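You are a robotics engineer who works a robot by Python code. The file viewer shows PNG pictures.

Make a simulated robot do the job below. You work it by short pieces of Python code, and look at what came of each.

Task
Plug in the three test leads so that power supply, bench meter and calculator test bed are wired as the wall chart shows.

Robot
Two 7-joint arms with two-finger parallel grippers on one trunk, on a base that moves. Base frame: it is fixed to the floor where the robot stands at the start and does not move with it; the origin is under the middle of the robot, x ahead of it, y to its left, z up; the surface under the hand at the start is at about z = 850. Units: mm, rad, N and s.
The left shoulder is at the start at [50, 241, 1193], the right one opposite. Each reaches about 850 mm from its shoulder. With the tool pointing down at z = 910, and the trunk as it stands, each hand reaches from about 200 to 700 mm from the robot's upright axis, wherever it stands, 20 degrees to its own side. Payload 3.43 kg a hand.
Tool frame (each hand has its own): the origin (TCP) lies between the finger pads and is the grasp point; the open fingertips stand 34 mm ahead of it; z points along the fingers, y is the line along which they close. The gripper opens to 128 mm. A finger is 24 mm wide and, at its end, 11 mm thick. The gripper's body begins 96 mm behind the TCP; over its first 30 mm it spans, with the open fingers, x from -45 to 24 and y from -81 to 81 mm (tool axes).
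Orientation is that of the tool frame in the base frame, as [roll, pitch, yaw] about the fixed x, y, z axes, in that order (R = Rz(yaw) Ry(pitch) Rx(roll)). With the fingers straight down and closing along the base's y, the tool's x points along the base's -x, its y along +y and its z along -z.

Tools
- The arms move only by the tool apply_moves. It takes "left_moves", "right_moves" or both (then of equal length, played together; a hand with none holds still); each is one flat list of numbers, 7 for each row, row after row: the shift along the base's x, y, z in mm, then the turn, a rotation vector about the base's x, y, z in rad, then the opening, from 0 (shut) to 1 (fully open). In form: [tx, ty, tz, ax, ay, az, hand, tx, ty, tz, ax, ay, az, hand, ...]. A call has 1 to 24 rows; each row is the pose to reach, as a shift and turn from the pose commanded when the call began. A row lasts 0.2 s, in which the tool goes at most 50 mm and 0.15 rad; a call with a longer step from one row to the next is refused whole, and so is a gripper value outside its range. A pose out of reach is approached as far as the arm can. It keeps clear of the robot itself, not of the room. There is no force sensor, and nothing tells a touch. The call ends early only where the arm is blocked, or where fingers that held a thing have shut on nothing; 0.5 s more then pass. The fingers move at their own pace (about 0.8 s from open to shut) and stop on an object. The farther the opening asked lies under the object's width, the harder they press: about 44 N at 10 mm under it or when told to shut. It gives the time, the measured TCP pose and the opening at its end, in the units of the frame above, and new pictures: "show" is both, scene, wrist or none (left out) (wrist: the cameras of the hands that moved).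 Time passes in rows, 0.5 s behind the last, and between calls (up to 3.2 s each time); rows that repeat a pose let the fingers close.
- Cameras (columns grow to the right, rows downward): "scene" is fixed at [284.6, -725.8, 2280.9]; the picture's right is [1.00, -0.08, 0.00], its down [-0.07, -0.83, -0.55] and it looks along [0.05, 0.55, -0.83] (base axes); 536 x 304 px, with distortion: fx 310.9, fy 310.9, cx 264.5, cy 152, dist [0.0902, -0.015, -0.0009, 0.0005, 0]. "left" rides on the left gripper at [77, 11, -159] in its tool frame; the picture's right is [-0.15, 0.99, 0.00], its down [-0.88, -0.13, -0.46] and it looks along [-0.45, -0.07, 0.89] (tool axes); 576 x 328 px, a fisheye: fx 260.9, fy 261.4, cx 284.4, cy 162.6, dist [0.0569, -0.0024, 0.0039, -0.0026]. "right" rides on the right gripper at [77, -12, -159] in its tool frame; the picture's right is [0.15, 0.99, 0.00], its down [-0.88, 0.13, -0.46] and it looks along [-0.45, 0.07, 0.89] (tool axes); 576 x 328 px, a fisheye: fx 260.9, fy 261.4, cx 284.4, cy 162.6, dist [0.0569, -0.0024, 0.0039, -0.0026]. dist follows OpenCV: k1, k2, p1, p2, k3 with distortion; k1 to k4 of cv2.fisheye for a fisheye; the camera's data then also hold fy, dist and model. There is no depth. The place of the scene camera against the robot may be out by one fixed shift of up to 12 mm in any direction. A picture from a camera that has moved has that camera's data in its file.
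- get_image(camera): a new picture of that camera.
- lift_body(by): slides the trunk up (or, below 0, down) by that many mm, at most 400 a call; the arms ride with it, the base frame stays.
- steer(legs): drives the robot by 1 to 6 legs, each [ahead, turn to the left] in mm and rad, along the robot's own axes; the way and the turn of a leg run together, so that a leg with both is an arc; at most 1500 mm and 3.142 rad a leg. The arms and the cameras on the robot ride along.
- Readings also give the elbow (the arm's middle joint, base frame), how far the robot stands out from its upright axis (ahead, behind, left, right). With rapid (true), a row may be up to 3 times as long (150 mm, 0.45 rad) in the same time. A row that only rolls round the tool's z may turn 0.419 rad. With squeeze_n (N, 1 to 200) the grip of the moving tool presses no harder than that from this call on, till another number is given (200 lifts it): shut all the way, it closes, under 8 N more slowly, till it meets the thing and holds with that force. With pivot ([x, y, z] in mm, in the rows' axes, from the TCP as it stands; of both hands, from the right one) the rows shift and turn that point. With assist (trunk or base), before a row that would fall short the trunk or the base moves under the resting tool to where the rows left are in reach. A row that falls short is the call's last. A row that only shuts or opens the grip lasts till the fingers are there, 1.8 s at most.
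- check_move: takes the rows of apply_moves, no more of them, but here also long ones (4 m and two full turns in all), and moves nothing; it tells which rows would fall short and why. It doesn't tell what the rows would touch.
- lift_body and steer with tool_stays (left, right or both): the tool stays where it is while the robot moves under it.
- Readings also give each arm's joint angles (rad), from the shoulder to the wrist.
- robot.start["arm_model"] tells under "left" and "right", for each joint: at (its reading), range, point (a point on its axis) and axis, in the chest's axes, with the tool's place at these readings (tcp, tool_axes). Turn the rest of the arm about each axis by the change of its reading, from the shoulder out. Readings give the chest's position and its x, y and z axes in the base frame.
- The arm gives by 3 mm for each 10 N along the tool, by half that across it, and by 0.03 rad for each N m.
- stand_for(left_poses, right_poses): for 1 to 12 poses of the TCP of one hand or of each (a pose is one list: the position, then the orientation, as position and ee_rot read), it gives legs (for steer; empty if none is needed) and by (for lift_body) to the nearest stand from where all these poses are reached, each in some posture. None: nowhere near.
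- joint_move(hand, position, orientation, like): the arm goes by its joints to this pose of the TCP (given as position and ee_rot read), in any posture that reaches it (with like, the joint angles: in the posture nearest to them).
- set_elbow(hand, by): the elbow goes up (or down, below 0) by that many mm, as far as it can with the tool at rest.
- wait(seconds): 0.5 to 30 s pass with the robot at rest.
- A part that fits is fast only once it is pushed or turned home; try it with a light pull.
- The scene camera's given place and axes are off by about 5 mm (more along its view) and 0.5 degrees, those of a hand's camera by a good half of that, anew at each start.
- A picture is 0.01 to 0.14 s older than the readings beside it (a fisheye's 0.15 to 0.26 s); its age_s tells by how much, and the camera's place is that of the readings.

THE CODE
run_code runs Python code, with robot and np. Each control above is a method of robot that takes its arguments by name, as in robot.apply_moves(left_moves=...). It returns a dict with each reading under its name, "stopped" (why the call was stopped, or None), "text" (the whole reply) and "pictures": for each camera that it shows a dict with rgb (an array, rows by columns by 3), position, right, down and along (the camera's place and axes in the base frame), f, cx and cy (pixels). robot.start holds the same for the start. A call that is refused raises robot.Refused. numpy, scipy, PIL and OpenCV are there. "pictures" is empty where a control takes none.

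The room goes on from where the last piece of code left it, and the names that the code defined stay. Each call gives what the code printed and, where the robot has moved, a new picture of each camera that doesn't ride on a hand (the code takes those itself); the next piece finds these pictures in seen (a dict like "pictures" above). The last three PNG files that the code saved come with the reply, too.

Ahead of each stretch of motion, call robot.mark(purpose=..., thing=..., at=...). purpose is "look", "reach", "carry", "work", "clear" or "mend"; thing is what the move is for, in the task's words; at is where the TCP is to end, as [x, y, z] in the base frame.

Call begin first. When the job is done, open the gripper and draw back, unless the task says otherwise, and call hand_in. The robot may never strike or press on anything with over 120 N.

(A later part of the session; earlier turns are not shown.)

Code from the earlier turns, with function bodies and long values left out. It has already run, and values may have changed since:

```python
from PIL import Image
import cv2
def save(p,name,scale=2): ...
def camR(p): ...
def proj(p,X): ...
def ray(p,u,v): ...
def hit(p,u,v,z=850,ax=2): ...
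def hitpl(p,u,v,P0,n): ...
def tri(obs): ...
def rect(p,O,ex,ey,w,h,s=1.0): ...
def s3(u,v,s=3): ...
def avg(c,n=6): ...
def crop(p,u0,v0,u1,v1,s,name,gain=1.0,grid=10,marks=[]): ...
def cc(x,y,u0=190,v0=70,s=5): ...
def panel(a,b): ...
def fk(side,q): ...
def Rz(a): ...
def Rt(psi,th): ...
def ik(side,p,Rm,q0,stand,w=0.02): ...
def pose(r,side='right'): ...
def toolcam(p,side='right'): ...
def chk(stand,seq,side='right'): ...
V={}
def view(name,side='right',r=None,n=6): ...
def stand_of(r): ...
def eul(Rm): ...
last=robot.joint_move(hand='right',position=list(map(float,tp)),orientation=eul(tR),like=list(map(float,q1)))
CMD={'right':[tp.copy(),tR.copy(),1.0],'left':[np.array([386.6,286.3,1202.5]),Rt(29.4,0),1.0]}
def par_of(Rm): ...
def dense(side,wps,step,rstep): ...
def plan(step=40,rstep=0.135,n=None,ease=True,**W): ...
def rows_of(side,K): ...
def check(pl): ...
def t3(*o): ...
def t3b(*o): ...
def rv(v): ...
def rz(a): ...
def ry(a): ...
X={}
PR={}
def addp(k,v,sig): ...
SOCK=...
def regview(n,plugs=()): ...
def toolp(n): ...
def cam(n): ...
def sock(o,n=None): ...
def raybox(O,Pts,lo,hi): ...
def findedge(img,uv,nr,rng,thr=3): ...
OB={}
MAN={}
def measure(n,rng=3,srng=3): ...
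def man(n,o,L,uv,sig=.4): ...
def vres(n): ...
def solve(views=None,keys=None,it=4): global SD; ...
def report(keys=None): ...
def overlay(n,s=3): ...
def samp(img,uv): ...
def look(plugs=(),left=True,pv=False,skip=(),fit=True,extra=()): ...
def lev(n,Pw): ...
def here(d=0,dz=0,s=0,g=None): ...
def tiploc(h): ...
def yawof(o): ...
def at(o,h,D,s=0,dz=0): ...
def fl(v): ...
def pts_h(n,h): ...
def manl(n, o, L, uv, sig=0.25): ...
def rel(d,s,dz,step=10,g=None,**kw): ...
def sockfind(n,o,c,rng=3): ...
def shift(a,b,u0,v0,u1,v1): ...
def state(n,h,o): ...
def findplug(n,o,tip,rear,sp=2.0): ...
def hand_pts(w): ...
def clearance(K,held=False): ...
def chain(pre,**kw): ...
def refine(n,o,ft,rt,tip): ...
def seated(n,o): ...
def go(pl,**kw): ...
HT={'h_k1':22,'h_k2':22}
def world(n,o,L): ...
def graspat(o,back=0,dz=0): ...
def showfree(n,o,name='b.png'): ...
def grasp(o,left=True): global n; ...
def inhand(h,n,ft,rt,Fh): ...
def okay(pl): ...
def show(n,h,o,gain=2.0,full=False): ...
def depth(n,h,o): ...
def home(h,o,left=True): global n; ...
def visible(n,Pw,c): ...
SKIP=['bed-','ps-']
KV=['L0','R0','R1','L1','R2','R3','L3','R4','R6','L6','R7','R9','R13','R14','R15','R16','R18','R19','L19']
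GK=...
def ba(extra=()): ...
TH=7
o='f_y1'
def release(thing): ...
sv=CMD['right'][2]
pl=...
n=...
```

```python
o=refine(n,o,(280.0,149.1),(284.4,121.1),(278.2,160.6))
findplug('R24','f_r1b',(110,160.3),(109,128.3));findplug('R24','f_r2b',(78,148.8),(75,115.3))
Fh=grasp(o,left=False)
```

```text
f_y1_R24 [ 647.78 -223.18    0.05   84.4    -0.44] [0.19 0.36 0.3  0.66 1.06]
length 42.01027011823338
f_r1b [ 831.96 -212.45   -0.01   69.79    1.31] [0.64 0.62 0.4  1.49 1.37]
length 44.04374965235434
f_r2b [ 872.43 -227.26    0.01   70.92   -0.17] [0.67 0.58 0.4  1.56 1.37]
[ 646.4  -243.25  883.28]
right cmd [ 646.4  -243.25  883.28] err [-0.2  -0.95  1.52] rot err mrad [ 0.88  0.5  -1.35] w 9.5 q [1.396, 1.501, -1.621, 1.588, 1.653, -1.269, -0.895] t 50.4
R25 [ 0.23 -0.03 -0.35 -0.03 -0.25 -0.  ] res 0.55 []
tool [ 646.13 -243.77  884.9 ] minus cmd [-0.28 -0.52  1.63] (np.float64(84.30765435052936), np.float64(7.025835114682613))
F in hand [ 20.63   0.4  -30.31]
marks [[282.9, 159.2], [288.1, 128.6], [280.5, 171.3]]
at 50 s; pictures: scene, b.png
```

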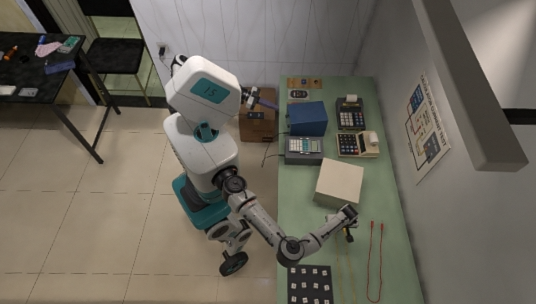

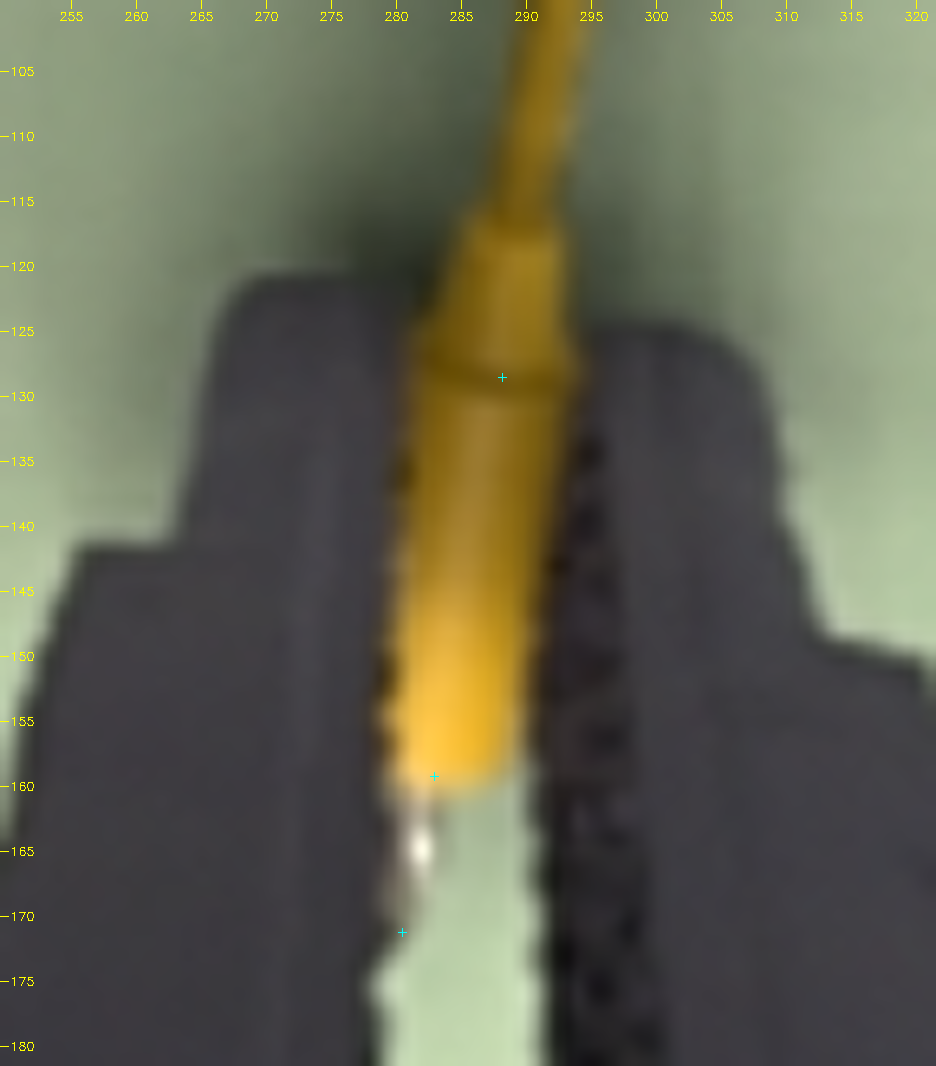

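```python
inhand('h_y1',n,(282.6,160.5),(287.8,129.4),Fh);n0=n
tg=at('com','h_y1',4.5,0,0)
pl=plan(step=28,right=[([632,-222,912],87,TH,0),([532,-120,916],85,TH,0),([516,-55,915],55,TH,0),([526,-27,914],0,TH,0),(tg,yawof('com'),TH,0)])
print(len(pl['right']));clearance(pl['right'][:-3],True)
if okay(pl):
    robot.mark(purpose='carry',thing='yellow test lead, first plug to bench meter COM',at=fl(tg))
    go(pl);n=look(skip=tuple(SKIP)+('com',),left=False);show(n,'h_y1','com',2,True);print('in-hand shift',shift(n0,n,282,124,292,138))
```

```text
h_y1 [ 21.25   0.13 -29.62  -0.06  -0.86] [0.55 0.2  0.57 0.52 1.58]
22
clearance {'met': (15.1, [550.7, -146.4, 915.8]), 'bed': (103.1, [527.2, -27.0, 913.9]), 'ps': (231.0, [527.2, -27.0, 913.9])}
every row is in reach
right cmd [544.72 -29.75 913.28] err [-0.62  0.45 -2.68] rot err mrad [-3.61 -4.84  1.66] w 9.5 q [1.412, 1.045, -1.541, 2.046, 1.33, -1.553, 1.895] t 55.3
R26 [-0.61 -0.13  0.07  0.14  0.2  -0.17] res 0.66 ['V']
tool [544.22 -29.23 911.56] minus cmd [-0.5   0.52 -1.71] (np.float64(-21.5857760784957), np.float64(7.248029813021506))
R marks [[282.5, 160.3], [287.8, 129.5], [280.0, 172.3], [278.8, 178.0]]
socket minus tip (along,left,up) [ 5.03 -0.28  1.55]
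in-hand shift fail
at 55 s; pictures: scene, b.png, a.png
```

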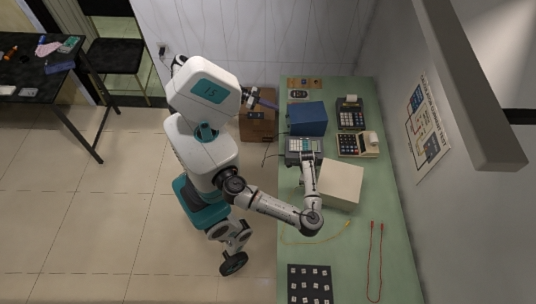

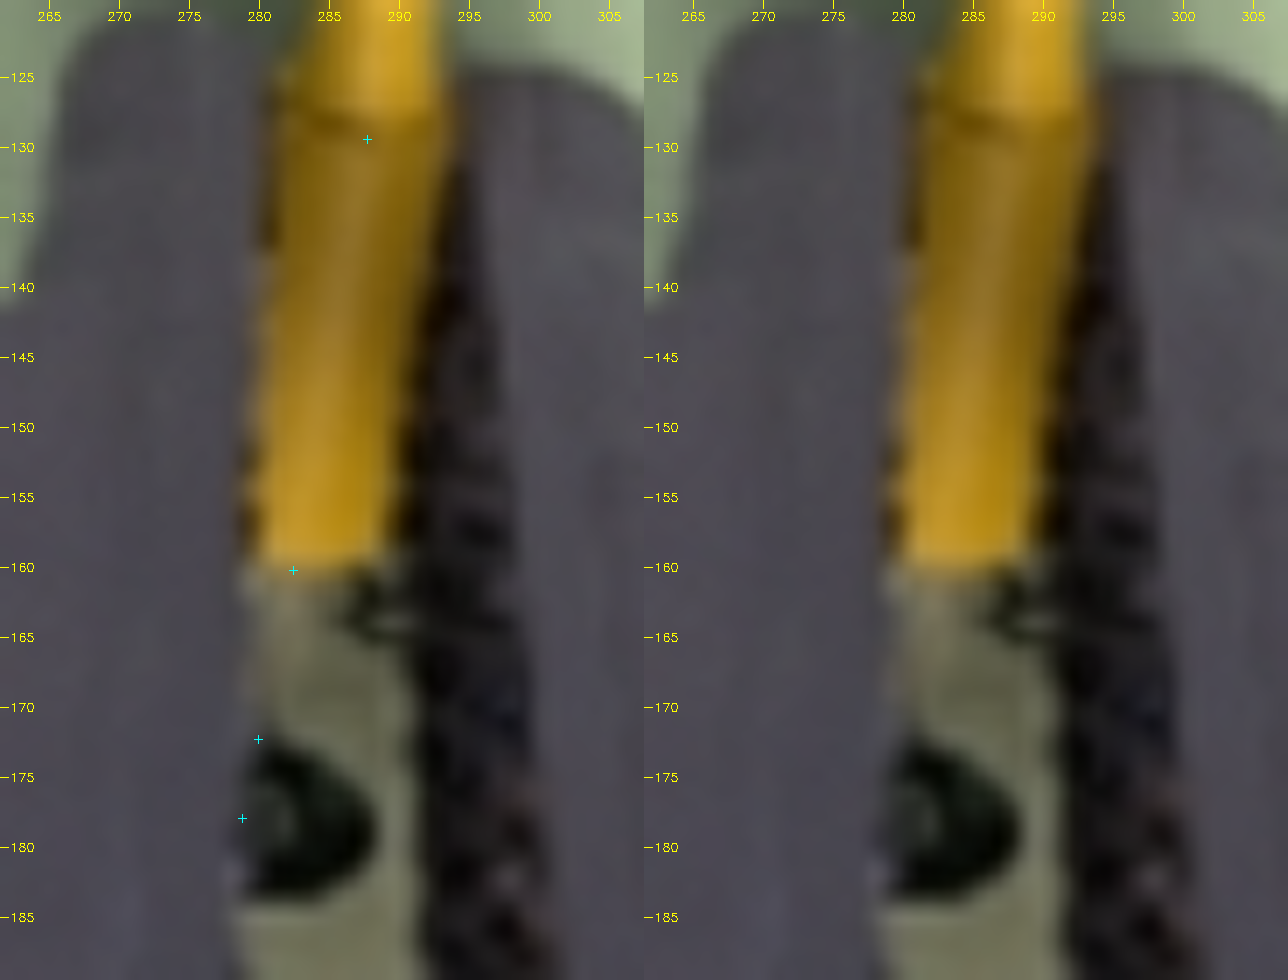

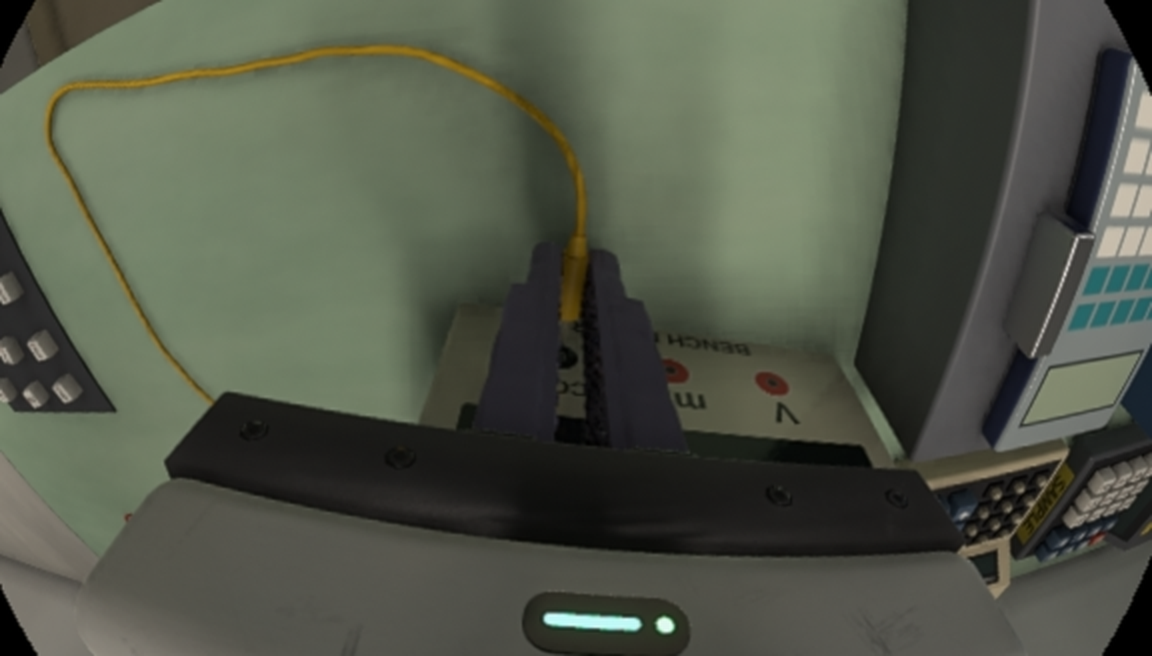

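```python
def inhand(h,n,ft,rt,Fh,new=True):
    t=np.radians(TH);HT[h]=TH;addp(h,[Fh[0],0,-(11.8*np.sin(t)+34*np.cos(t)-5.26),0,0],[1.5,.3,.3,.7,.8])
    if new: man(n,h,[0,0,1],ft);man(n,h,[-1,0,1],rt)
    solve([n],[h]);print(h,X[h],SD[h])
inhand('h_y1',n0,0,0,Fh,False)
def mouth(h,o,left=False,D=0.7):
    global n
    e=Rz(yawof(o)).T@(sock(o)-pts_h(n,h)[2]);print(e)
    go({'right':np.array([here((e[0]-D)/2,e[2],e[1]),here(e[0]-D,e[2],e[1])])})
    n=look(skip=tuple(SKIP)+(o,),left=left);show(n,h,o,2)
robot.mark(purpose='work',thing='yellow test lead, plug into bench meter COM',at=fl(at('com','h_y1',-16)))
mouth('h_y1','com')
```

```text
h_y1 [ 21.23   0.13 -29.88  -0.06  -0.19] [0.37 0.2  0.3  0.52 0.75]
[ 5.05 -0.28  2.  ]
right cmd [548.66 -31.61 915.27] err [-0.86  0.41 -1.07] rot err mrad [-4.17 -3.54  1.53] w 9.5 q [1.415, 1.052, -1.538, 2.037, 1.339, -1.555, 1.88] t 56.0
R27 [-1.86  0.42  0.02 -0.06  0.25  0.12] res 0.49 ['V']
tool [546.95 -31.18 914.38] minus cmd [-1.71  0.43 -0.89] (np.float64(-21.508936475378082), np.float64(7.166999010539174))
R marks [[282.5, 160.1], [287.7, 129.6], [280.0, 172.0], [280.3, 173.2]]
socket minus tip (along,left,up) [ 1.83  0.52 -0.77]
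at 56 s; pictures: scene, b.png
```

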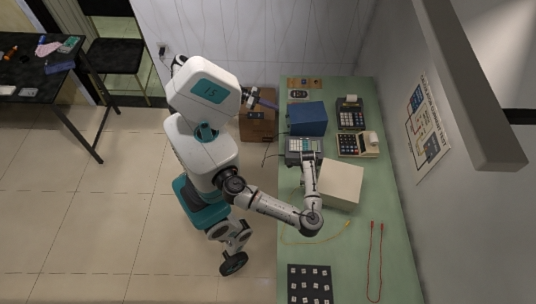

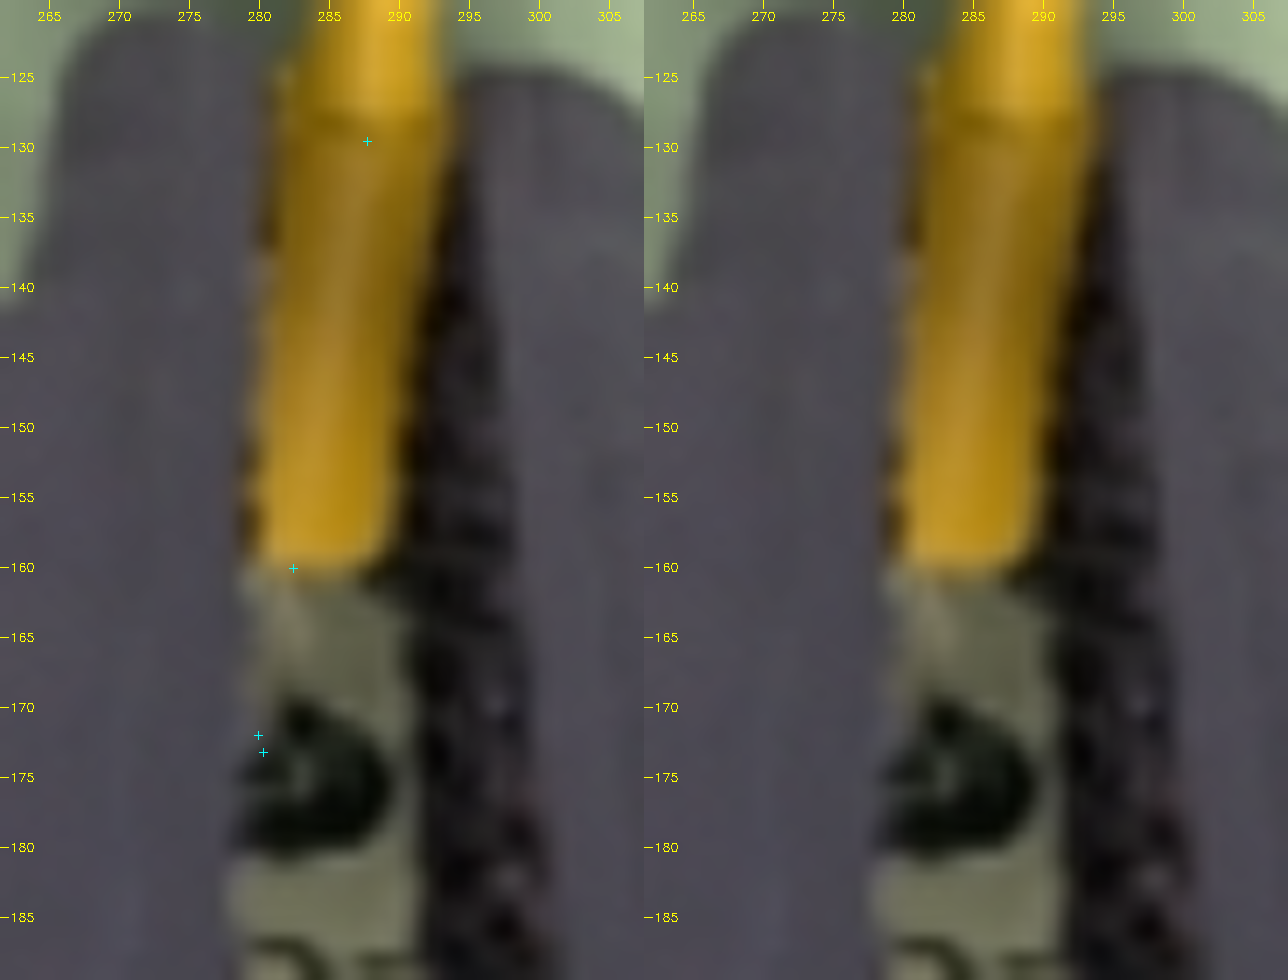

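```python
print([ (o_[0],o_[3]) for o_ in OB['R27'] if o_[0] in SOCK],proj(cam('R27'),sock('V')),[ (o_[0],o_[3]) for o_ in OB['R26'] if o_[0] in SOCK],proj(cam('R26'),sock('V')))
print(shift('R26','R27',340,160,410,218),V['R26']['t0'],V['R27']['t0'])
view('tmp');print(shift('R27','tmp',340,160,410,218),V['tmp']['position']-V['R27']['position'])
Image.fromarray(np.vstack([overlay(n,2) for n in ('R26','R27')])).save('a.png')
```

```text
[('V', array([386.61, 188.11]))] [386.65 186.8 ] [('V', array([385.49, 191.12]))] [385.47 191.03]
[ 1.2  -3.29] [544.83 -29.1  911.49] [548.81 -31.6  914.36]
[-0. -0.] [0. 0. 0.]
at 56 s; pictures: a.png
```

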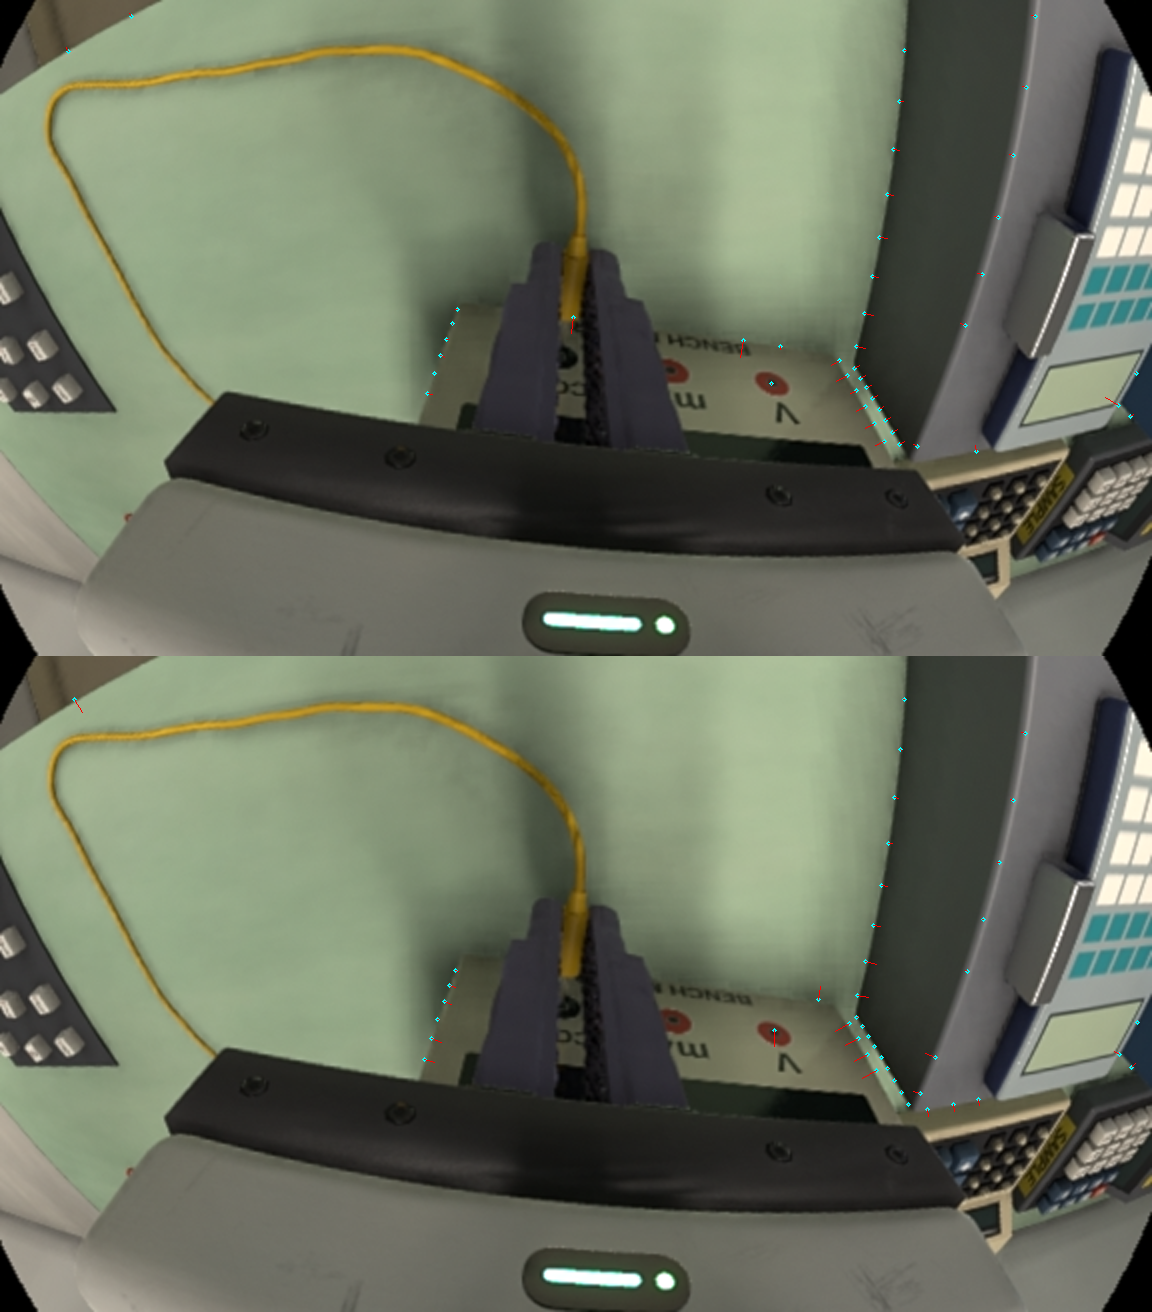

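```python
def track(a,b,u,v,r=14):
    A=V[a]['rgb'].mean(2).astype(np.float32);B=V[b]['rgb'].mean(2).astype(np.float32)
    p1,stt,err=cv2.calcOpticalFlowPyrLK(np.clip(A*1.5,0,255).astype(np.uint8),np.clip(B*1.5,0,255).astype(np.uint8),np.array([[[u,v]]],np.float32),None,winSize=(2*r+1,2*r+1),maxLevel=1)
    return p1[0,0]-[u,v]
c=cam('R26');F_=[((552,152),942),((540,190),942),((520,170),945),((503,260),885),((22,175),860),((32,193),860),((386,191),884),((392,207),905),((360,172),860),((185,24),851),((28,50),851)]
A=[];b=[]
for (u,v),z in F_:
    Pw=hit(c,u,v,z=z);J=np.array([proj(c,Pw-Rz(-21.6)[:,i])-proj(c,Pw) for i in range(3)]).T
    f=track('R26','R27',u,v,10);print((u,v),f,'commanded',J@[4.35,-.28,2]);A.append(J);b.append(f)
print(np.linalg.lstsq(np.vstack(A[:9]),np.concatenate(b[:9]),rcond=None)[0])
print(V['R26']['age_s'],V['R27']['age_s'],V['tmp']['age_s'])
for k in('R26','R27'):
    r=V[k]['rd'];a,_,_=fk('right',r['right_joint angles']);print(Rz(29.38)@a+[43.3,11,1193.5],r['chest position'])
```

```text
(552, 152) [ 0.22 -4.06] commanded [ 1.39 -6.26]
(540, 190) [ 6.94 -4.91] commanded [ 1.64 -5.57]
(520, 170) [ 0.48 -4.22] commanded [ 1.74 -6.58]
(503, 260) [ 0.91 -2.06] commanded [ 1.18 -2.7 ]
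(22, 175) [ 1.02 -1.25] commanded [-0.14 -3.18]
(32, 193) [ 1.06 -1.21] commanded [-0.2  -2.98]
(386, 191) [ 1.21 -2.96] commanded [ 1.37 -4.89]
(392, 207) [ 1.25 -3.17] commanded [ 1.55 -5.14]
(360, 172) [ 0.91 -2.84] commanded [ 1.19 -4.71]
(185, 24) [-3.7   0.59] commanded [ 1.36 -5.62]
(28, 50) [ 1.37 -1.28] commanded [ 0.8 -4.5]
[ 3.02 -0.99  1.23]
0.23 0.213 0.213
[544.65 -28.97 912.5 ] [42.8, 10.9, 1192.4]
[547.53 -31.76 914.04] [42.8, 10.9, 1192.4]
at 56 s; pictures: none, as the robot has not moved
```

```python
def solve(views=None,keys=None,it=4):
    global SD
    views=views or list(OB); keys=keys or [k for k in X if not k.startswith('v_') or k[2:] in views]
    idx=[(k,i) for k in keys for i in range(len(X[k]))]
    for _ in range(it):
        H=np.diag([1/PR[k][1][i]**2 for k,i in idx]);g=np.array([(X[k][i]-PR[k][0][i])/PR[k][1][i]**2 for k,i in idx])
        for n in views:
            r=vres(n);J=np.zeros((len(r),len(idx)));sc=np.concatenate([np.full(len(o[1]),12 if o[0] in SOCK else 1.5) for o in OB[n]+MAN.get(n,[])])
            for j,(k,i) in enumerate(idx):
                if k.startswith('v_') and k[2:] not in (n,V[n].get('mate')): continue
                X[k][i]+=1e-3;J[:,j]=(vres(n)-r)/1e-3;X[k][i]-=1e-3
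            w=1/(1+(r/sc)**2);H+=J.T@(J*w[:,None]);g+=J.T@(w*r)
        d=np.linalg.solve(H,-g)
        for (k,i),x in zip(idx,d): X[k][i]+=x
    sd=np.sqrt(np.diag(np.linalg.inv(H)));SD={k:np.array([s for (kk,i),s in zip(idx,sd) if kk==k]) for k in keys}
del V['tmp']
n='R27';man(n,'com',[0,0,0],(279.9,174.8),.3);solve([n],['v_'+n]);measure(n,2);solve([n],['v_'+n]);print(X['v_'+n]);depth(n,'h_y1','com')
def enter(h,o,dz,s,tot=7,left=False):
    global n
    n1=n;go({'right':np.array([here(tot*x,dz,s) for x in(.05,.4,.75,1)])})
    n=look(skip=tuple(SKIP)+(o,),left=left);d,lag=depth(n,h,o);print('in-hand',shift(n1,n,280,116,296,136));show(n,h,o,2);return d,lag
enter('h_y1','com',-.2,.4,8)
```

```text
[-2.57  0.76 -0.75 -0.1   0.69 -0.36]
  depth -2.63 side 0.48 up 0.01 lag 2.53 tilt 7.14
right cmd [556.25 -34.18 915.07] err [-2.25 -0.72 -1.07] rot err mrad [-1.6   2.97  2.54] w 9.5 q [1.414, 1.058, -1.534, 2.012, 1.344, -1.548, 1.848] t 57.1
R28 [-1.47  1.15 -0.4  -0.33  0.41  0.34] res 0.74 ['V']
tool [553.1  -32.97 913.99] minus cmd [-3.15  1.22 -1.08] (np.float64(-21.48007003017234), np.float64(6.783666035923679))
  depth 4.34 side -0.09 up -0.13 lag 3.38 tilt 6.78
in-hand [ 0.08 -0.16]
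R marks [[282.5, 160.1], [287.7, 129.6], [280.0, 172.0], [280.6, 167.8]]
socket minus tip (along,left,up) [-4.34 -0.09 -0.13]
at 57 s; pictures: scene, b.png
```

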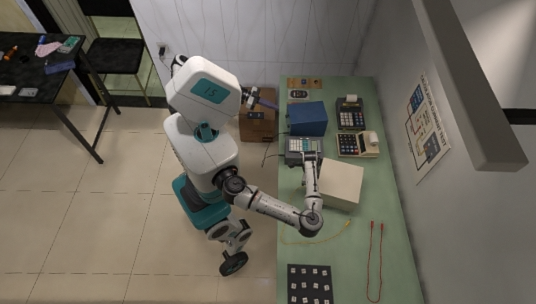

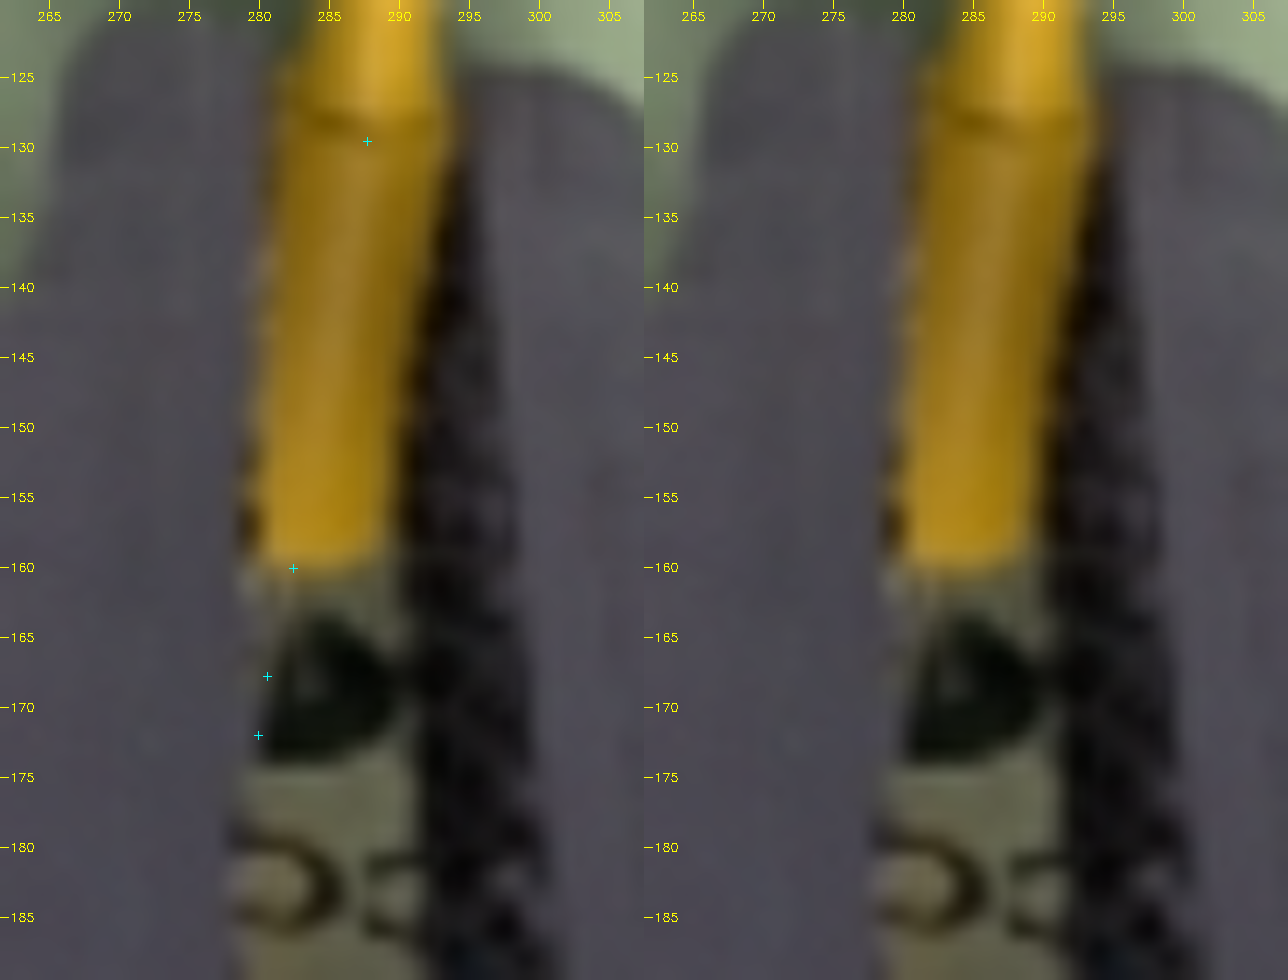

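```python
def depth(n,h,o):
    e=Rz(yawof(o)).T@(sock(o)-pts_h(n,h)[2]);lag=(Rz(yawof(o)).T@(CMD['right'][0]-toolp(n)[0]))[0];lag2=(Rz(yawof(o)).T@(CMD['right'][0]-V[n]['t0']))[0]
    print('  depth %.2f side %.2f up %.2f lag %.2f / %.2f tilt %.2f'%(-e[0],e[1],e[2],lag,lag2,par_of(toolp(n)[1])[1]));return -e[0],.3*lag+.7*lag2
d,lag=home('h_y1','com',left=False)
Sc=avg('scene');crop(Sc,270,190,400,290,10,'c.png',1.4,10);
```

```text
depth 4.34 side -0.09 up -0.13 lag 3.38 / 1.59 tilt 6.78
right cmd [570.59 -39.87 915.07] err [-6.79  2.97 -2.97] rot err mrad [0.95 9.48 7.55] w 9.5 q [1.412, 1.065, -1.527, 1.976, 1.354, -1.541, 1.801] t 58.3
R29 [-0.52 -0.19  0.5   0.19  0.05 -0.39] res 0.67 ['V']
tool [563.68 -37.36 914.33] minus cmd [-6.91  2.51 -0.74] (np.float64(-21.308433598680136), np.float64(6.41192853823728))
  depth 15.60 side -0.03 up -0.23 lag 7.35 / 6.94 tilt 6.41
in-hand [-0.2   0.29]
right cmd [561.89 -36.42 915.07] err [ 1.51 -0.28 -3.37] rot err mrad [-0.86 -3.78  1.93] w 9.5 q [1.41, 1.065, -1.527, 1.993, 1.337, -1.546, 1.824] t 59.1
R30 [-0.93  0.09  0.6   0.18  0.3  -0.4 ] res 0.67 ['V']
tool [564.02 -37.36 913.72] minus cmd [ 2.13 -0.94 -1.35] (np.float64(-21.54553461677947), np.float64(7.214263894722881))
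  depth 16.34 side -0.08 up -0.14 lag -2.33 / -3.22 tilt 7.21
in-hand [ 0.35 -0.1 ]
R marks [[282.5, 160.1], [287.7, 129.6], [280.0, 172.0], [282.6, 156.2]]
socket minus tip (along,left,up) [-16.34  -0.08  -0.14]
at 59 s; pictures: scene, b.png, c.png
```

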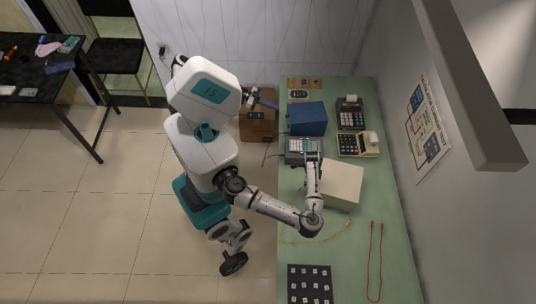

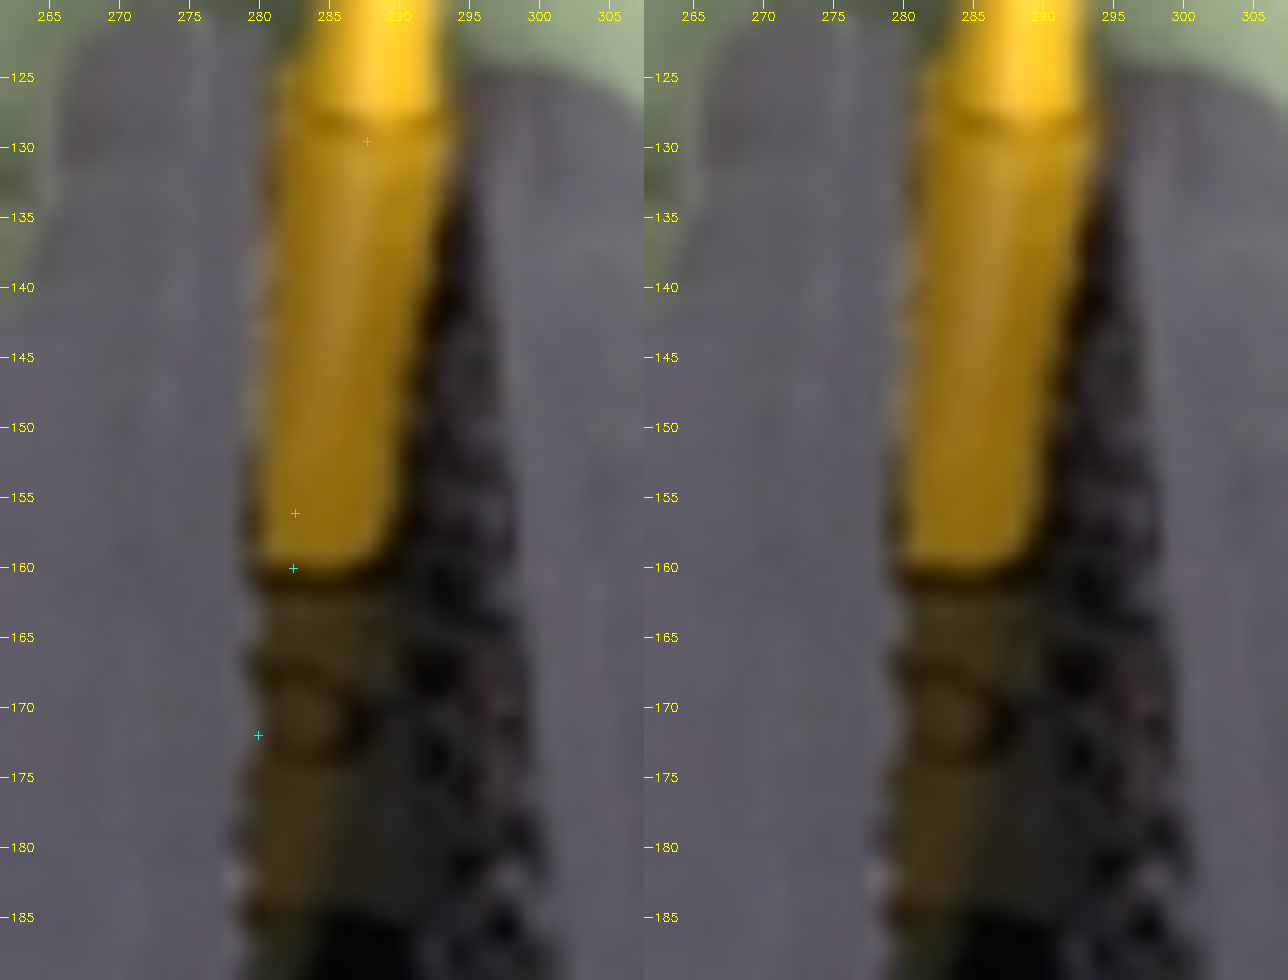

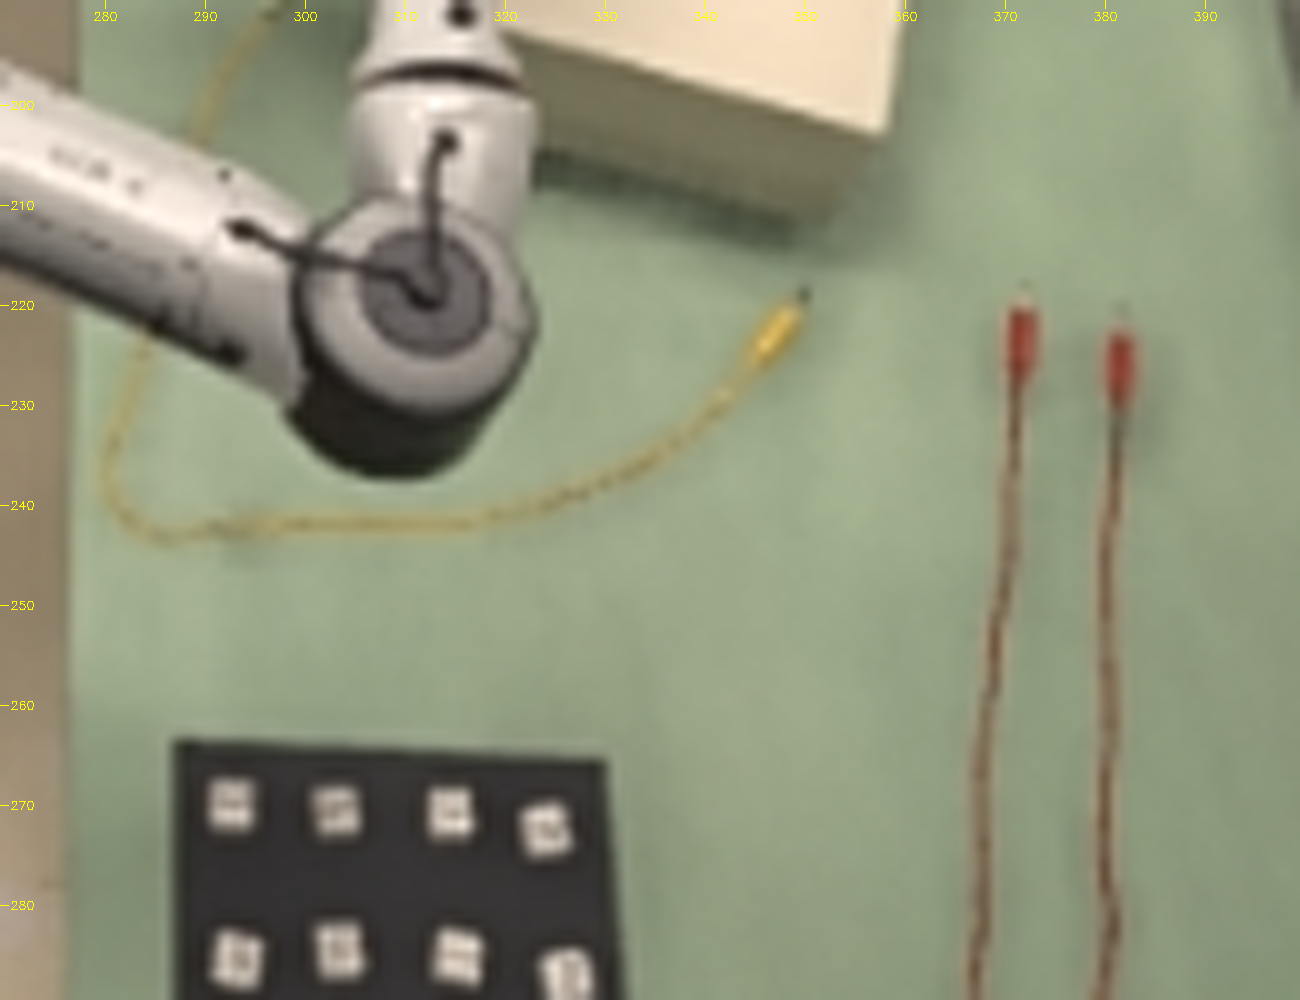

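```python
off=np.r_[X['f_r1b'][:2],855]-hit(Sc,371.7,220.2,z=855);print(off)
def sceneplug(o,tip,rear):
    A=hit(Sc,*tip,z=855)+off;B=hit(Sc,*rear,z=855)+off;d=A-B;print(np.linalg.norm(d));F=B+d*28.2/44
    addp(o,[F[0],F[1],0,np.degrees(np.arctan2(d[1],d[0])),0],[9,9,.4,9,2]);print(X[o])
o='f_y2b';sceneplug(o,(350.3,218.3),(345.5,225.3));SKIP=['bed-','ps-','com']
CMD['right'][2]=.17
pl=chain([here(-6,12),here(-16,36)],step=42,right=[([560,-70,1008],-8,TH,.22),([660,-185,1008],30,TH,.25),(graspat(o,26),X[o][3],TH,.25)])
clearance(pl['right'][1:]);CMD['right'][2]=0
print(pl['right'])
if okay(pl):
    release('yellow test lead, first plug')
    robot.mark(purpose='reach',thing='yellow test lead, second plug',at=fl(graspat(o)))
    go(pl);n=look(skip=tuple(SKIP),left=False);showfree(n,o);save(V[n],'a.png',2)
```

```text
[-5.61 -0.88  0.  ]
44.56878365052041
[ 723.19 -207.62    0.     46.47    0.  ]
clearance {'met': (5.0, [554.5, -56.1, 995.9]), 'bed': (101.6, [561.9, -36.4, 915.1]), 'ps': (234.6, [547.0, -30.5, 951.1])}
[[ 556.31  -34.21  927.07  -21.63    7.      0.17]
 [ 547.02  -30.52  951.07  -21.63    7.      0.17]
 [ 549.07  -39.85  969.21  -18.37    7.      0.18]
 [ 555.84  -60.12 1002.59  -11.37    7.      0.21]
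 [ 566.61  -82.54 1008.     -3.82    7.      0.23]
 [ 583.22 -105.89 1008.      3.74    7.      0.23]
 [ 603.87 -129.55 1008.     11.29    7.      0.24]
 [ 626.66 -152.9  1008.     18.84    7.      0.25]
 [ 649.67 -175.13 1008.     26.39    7.      0.25]
 [ 670.89 -195.28 1000.88   33.94    7.      0.25]
 [ 687.63 -210.19  966.85   39.91    7.      0.25]
 [ 700.39 -220.58  929.3    44.36    7.      0.25]
 [ 706.51 -225.18  910.28   46.47    7.      0.25]]
every row is in reach
right cmd [563.28 -36.97 915.07] err [-0.38 -0.93  0.03] rot err mrad [-1.6  -5.63  1.93] w 21.5 q [1.412, 1.065, -1.527, 1.995, 1.339, -1.548, 1.826] t 59.9
right cmd [ 706.51 -225.18  910.28] err [ 1.69 -0.42 -0.78] rot err mrad [-1.89 -1.75  3.3 ] w 32.0 q [1.408, 1.353, -1.529, 1.417, 1.581, -1.333, -0.239] t 63.0
R31 [-0.53 -0.35  0.33  0.34  0.27 -0.81] res 1.05 []
tool [ 707.17 -225.7   910.76] minus cmd [ 0.66 -0.51  0.48] (np.float64(46.528520847065145), np.float64(6.968009408826317))
marks [[283.6, 146.6], [288.4, 118.6], [281.3, 158.0]]
at 63 s; pictures: scene, b.png, a.png
```

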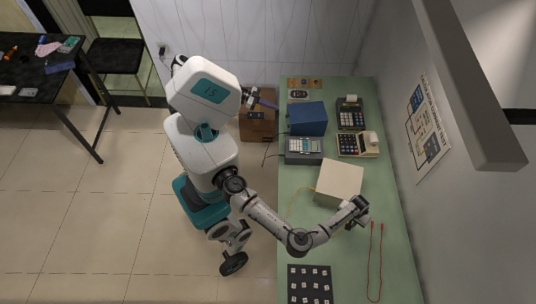

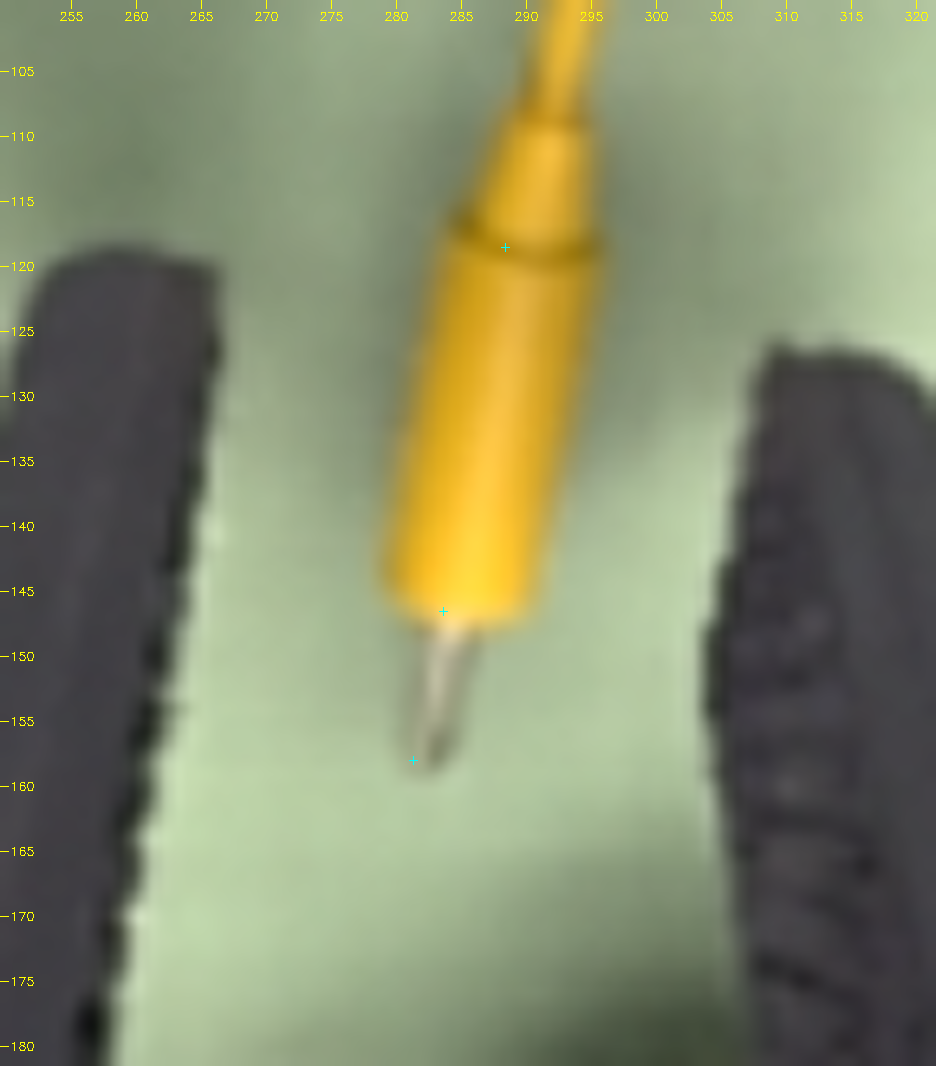

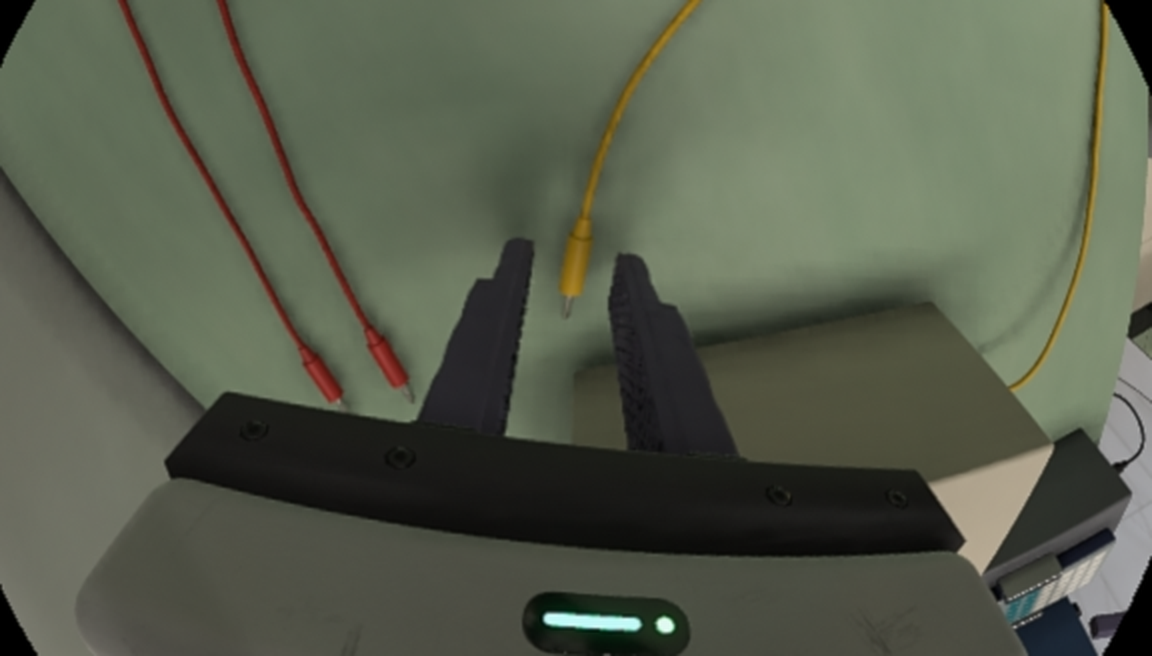

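```python
o=refine(n,o,(284.7,147.5),(290.0,119.5),(282.2,159.1))
Fh=grasp(o,left=False)
```

```text
f_y2b_R31 [ 722.92 -206.25    0.03   45.73   -0.35] [0.27 0.29 0.3  0.62 1.07]
[ 707.83 -221.02  883.28]
right cmd [ 707.83 -221.02  883.28] err [-0.53  0.92  2.42] rot err mrad [ 5.27 -2.94 -0.43] w 9.5 q [1.354, 1.332, -1.539, 1.401, 1.58, -1.262, -0.222] t 64.8
R32 [-0.67 -0.79 -0.89 -0.37 -0.32  0.17] res 0.39 []
tool [ 706.44 -220.79  885.42] minus cmd [-1.39  0.22  2.15] (np.float64(45.68367727156146), np.float64(7.328620370151768))
F in hand [ 21.74  -1.63 -30.96]
marks [[280.3, 159.6], [285.3, 129.3], [278.0, 171.5]]
at 65 s; pictures: scene, b.png
```

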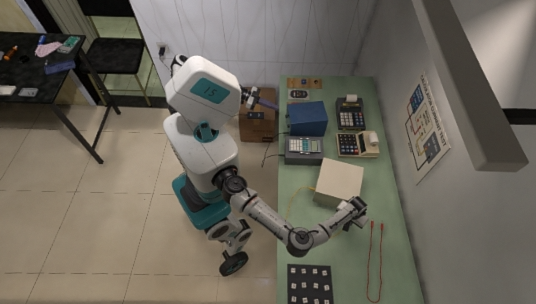

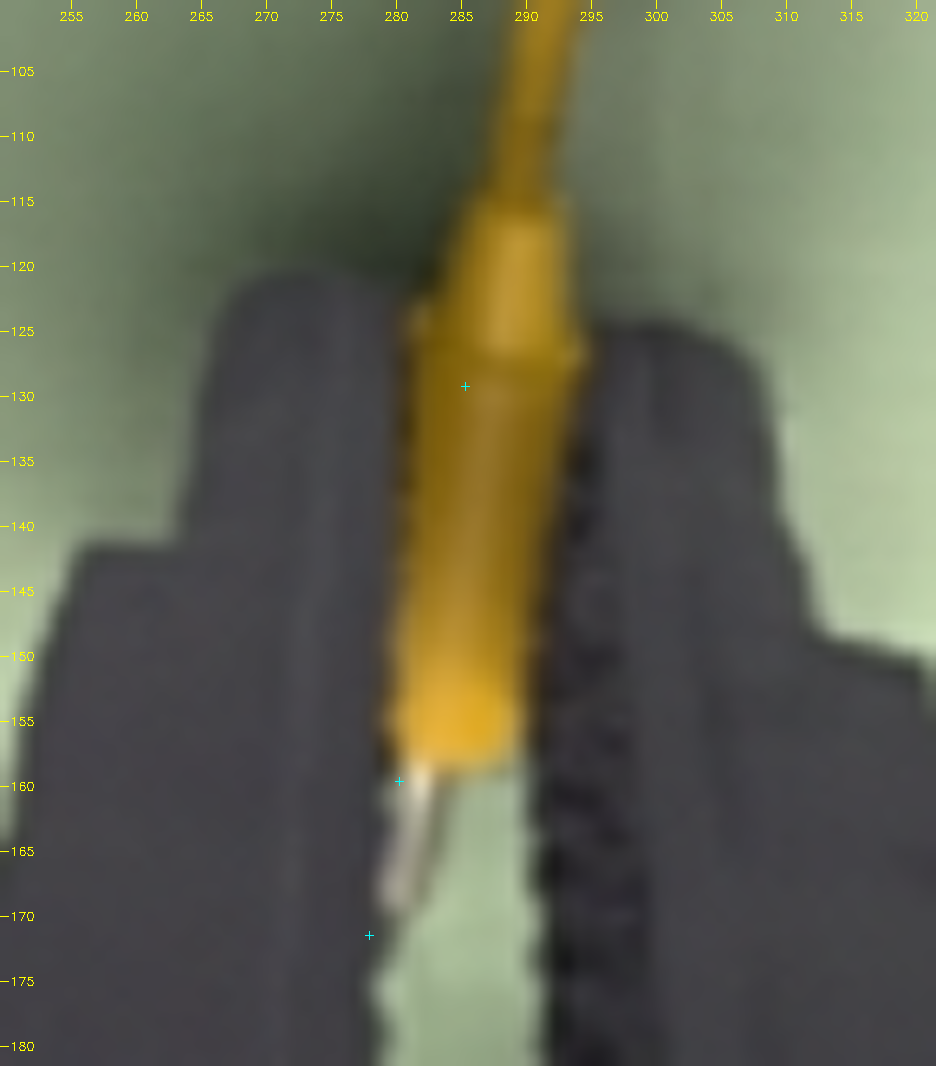

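```python
inhand('h_y2',n,(282.8,158.8),(288,127.8),Fh);n0=n
def clearance(K,held=False,a=0,b=None):
    K=np.vstack([here(),K])[a:b];KK=np.vstack([np.linspace(p,q,6) for p,q in zip(K[:-1],K[1:])]);out={}
    for k in KK:
        Q=hand_pts(max(k[5]*128,9))@Rt(k[3],k[4]).T+k[:3]
        if held: Q=np.vstack([Q,k[:3]+Rz(k[3])@tiploc(held)])
        for o in('met','bed','ps')+tuple(SKIP):
            if o in SOCK: q=(Q-sock(o))@rz(yawof(o));lo=np.array([-70,-6,-6]);hi=np.array([0,6,6])
            else: b_=X[o];q=(Q-[b_[0],b_[1],850])@rz(b_[2]);lo=np.array([-1,-b_[4]/2-1,0]);hi=np.array([b_[3]+1,b_[4]/2+1,b_[5]+1])
            d=np.linalg.norm(np.maximum(0,np.maximum(lo-q,q-hi)),axis=1).min()
            if d<out.get(o,(1e9,))[0]: out[o]=(round(float(d),1),fl(k[:3]))
    print('clearance',out);return min(v[0] for v in out.values())
tg=at('bed+','h_y2',4.5,0,0);print(tg)
pl=plan(step=34,right=[([685,-222,915],42,TH,0),([520,-130,955],22,TH,0),([415,80,960],2,TH,0),([406,180,955],-5,TH,0),(tg+[-8,-6,10],-6.5,TH,0),(tg,yawof('bed+'),TH,0)])
print(len(pl['right']))
if clearance(pl['right'],'h_y2',0,-1)>9 and okay(pl):
    robot.mark(purpose='carry',thing='yellow test lead, second plug to test bed plus',at=fl(tg))
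    go(pl);n=look(skip=tuple(SKIP)+('bed+',));show(n,'h_y2','bed+',2,True)
```

```text
h_y2 [ 19.91   0.11 -29.95  -0.03  -0.23] [0.35 0.2  0.3  0.52 0.74]
[423.19 231.11 913.88]
21
clearance {'met': (24.9, [707.8, -221.0, 883.3]), 'bed': (7.0, [409.5, 125.3, 958.9]), 'ps': (46.7, [414.6, 223.9, 925.3]), 'bed-': (20.0, [409.1, 205.2, 942.2]), 'ps-': (68.9, [414.6, 223.9, 925.3]), 'com': (46.0, [460.5, -46.9, 958.4])}
at 65 s; pictures: none, as the robot has not moved
```

```python
pl=plan(step=34,right=[([685,-222,915],42,TH,0),([520,-130,955],22,TH,0),([410,80,963],2,TH,0),([403,180,957],-5,TH,0),(tg+[-8,-6,10],-6.5,TH,0),(tg,yawof('bed+'),TH,0)])
if clearance(pl['right'],'h_y2',0,-1)>9 and okay(pl):
    robot.mark(purpose='carry',thing='yellow test lead, second plug to test bed plus',at=fl(tg))
    go(pl);n=look(skip=tuple(SKIP)+('bed+',));show(n,'h_y2','bed+',2,True)
```

```text
clearance {'met': (24.9, [707.8, -221.0, 883.3]), 'bed': (11.1, [405.6, 126.2, 961.6]), 'ps': (46.9, [414.4, 223.9, 925.4]), 'bed-': (20.6, [409.2, 210.4, 938.4]), 'ps-': (69.0, [414.4, 223.9, 925.4]), 'com': (49.2, [460.4, -52.0, 960.0])}
every row is in reach
right cmd [423.19 231.11 913.88] err [-1.29  0.09 -0.28] rot err mrad [-0.04 -3.85  2.61] w 9.5 q [1.442, 0.162, -1.571, 1.607, 1.33, -1.616, 2.072] t 69.4
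R33 [-0.21 -0.69  0.35 -0.31  0.12  0.13] res 0.25 ['gnd', 'ps+']
L33 [-0.22 -0.13 -0.11 -0.11 -0.36 -0.66] res 0.23 ['gnd', 'ps+']
tool [422.03 230.79 913.8 ] minus cmd [-1.16 -0.31 -0.09] (np.float64(-6.560773599207452), np.float64(7.200622177297597))
L marks [[107.9, 118.6], [89.4, 119.9], [117.1, 113.9], [106.7, 110.1], [107.3, 114.4], [120.4, 113.7]]
R marks [[282.7, 158.7], [288.0, 128.0], [280.2, 170.7], [279.7, 175.8]]
socket minus tip (along,left,up) [ 5.51  0.36 -0.04]
at 70 s; pictures: scene, b.png, c.png, a.png
```

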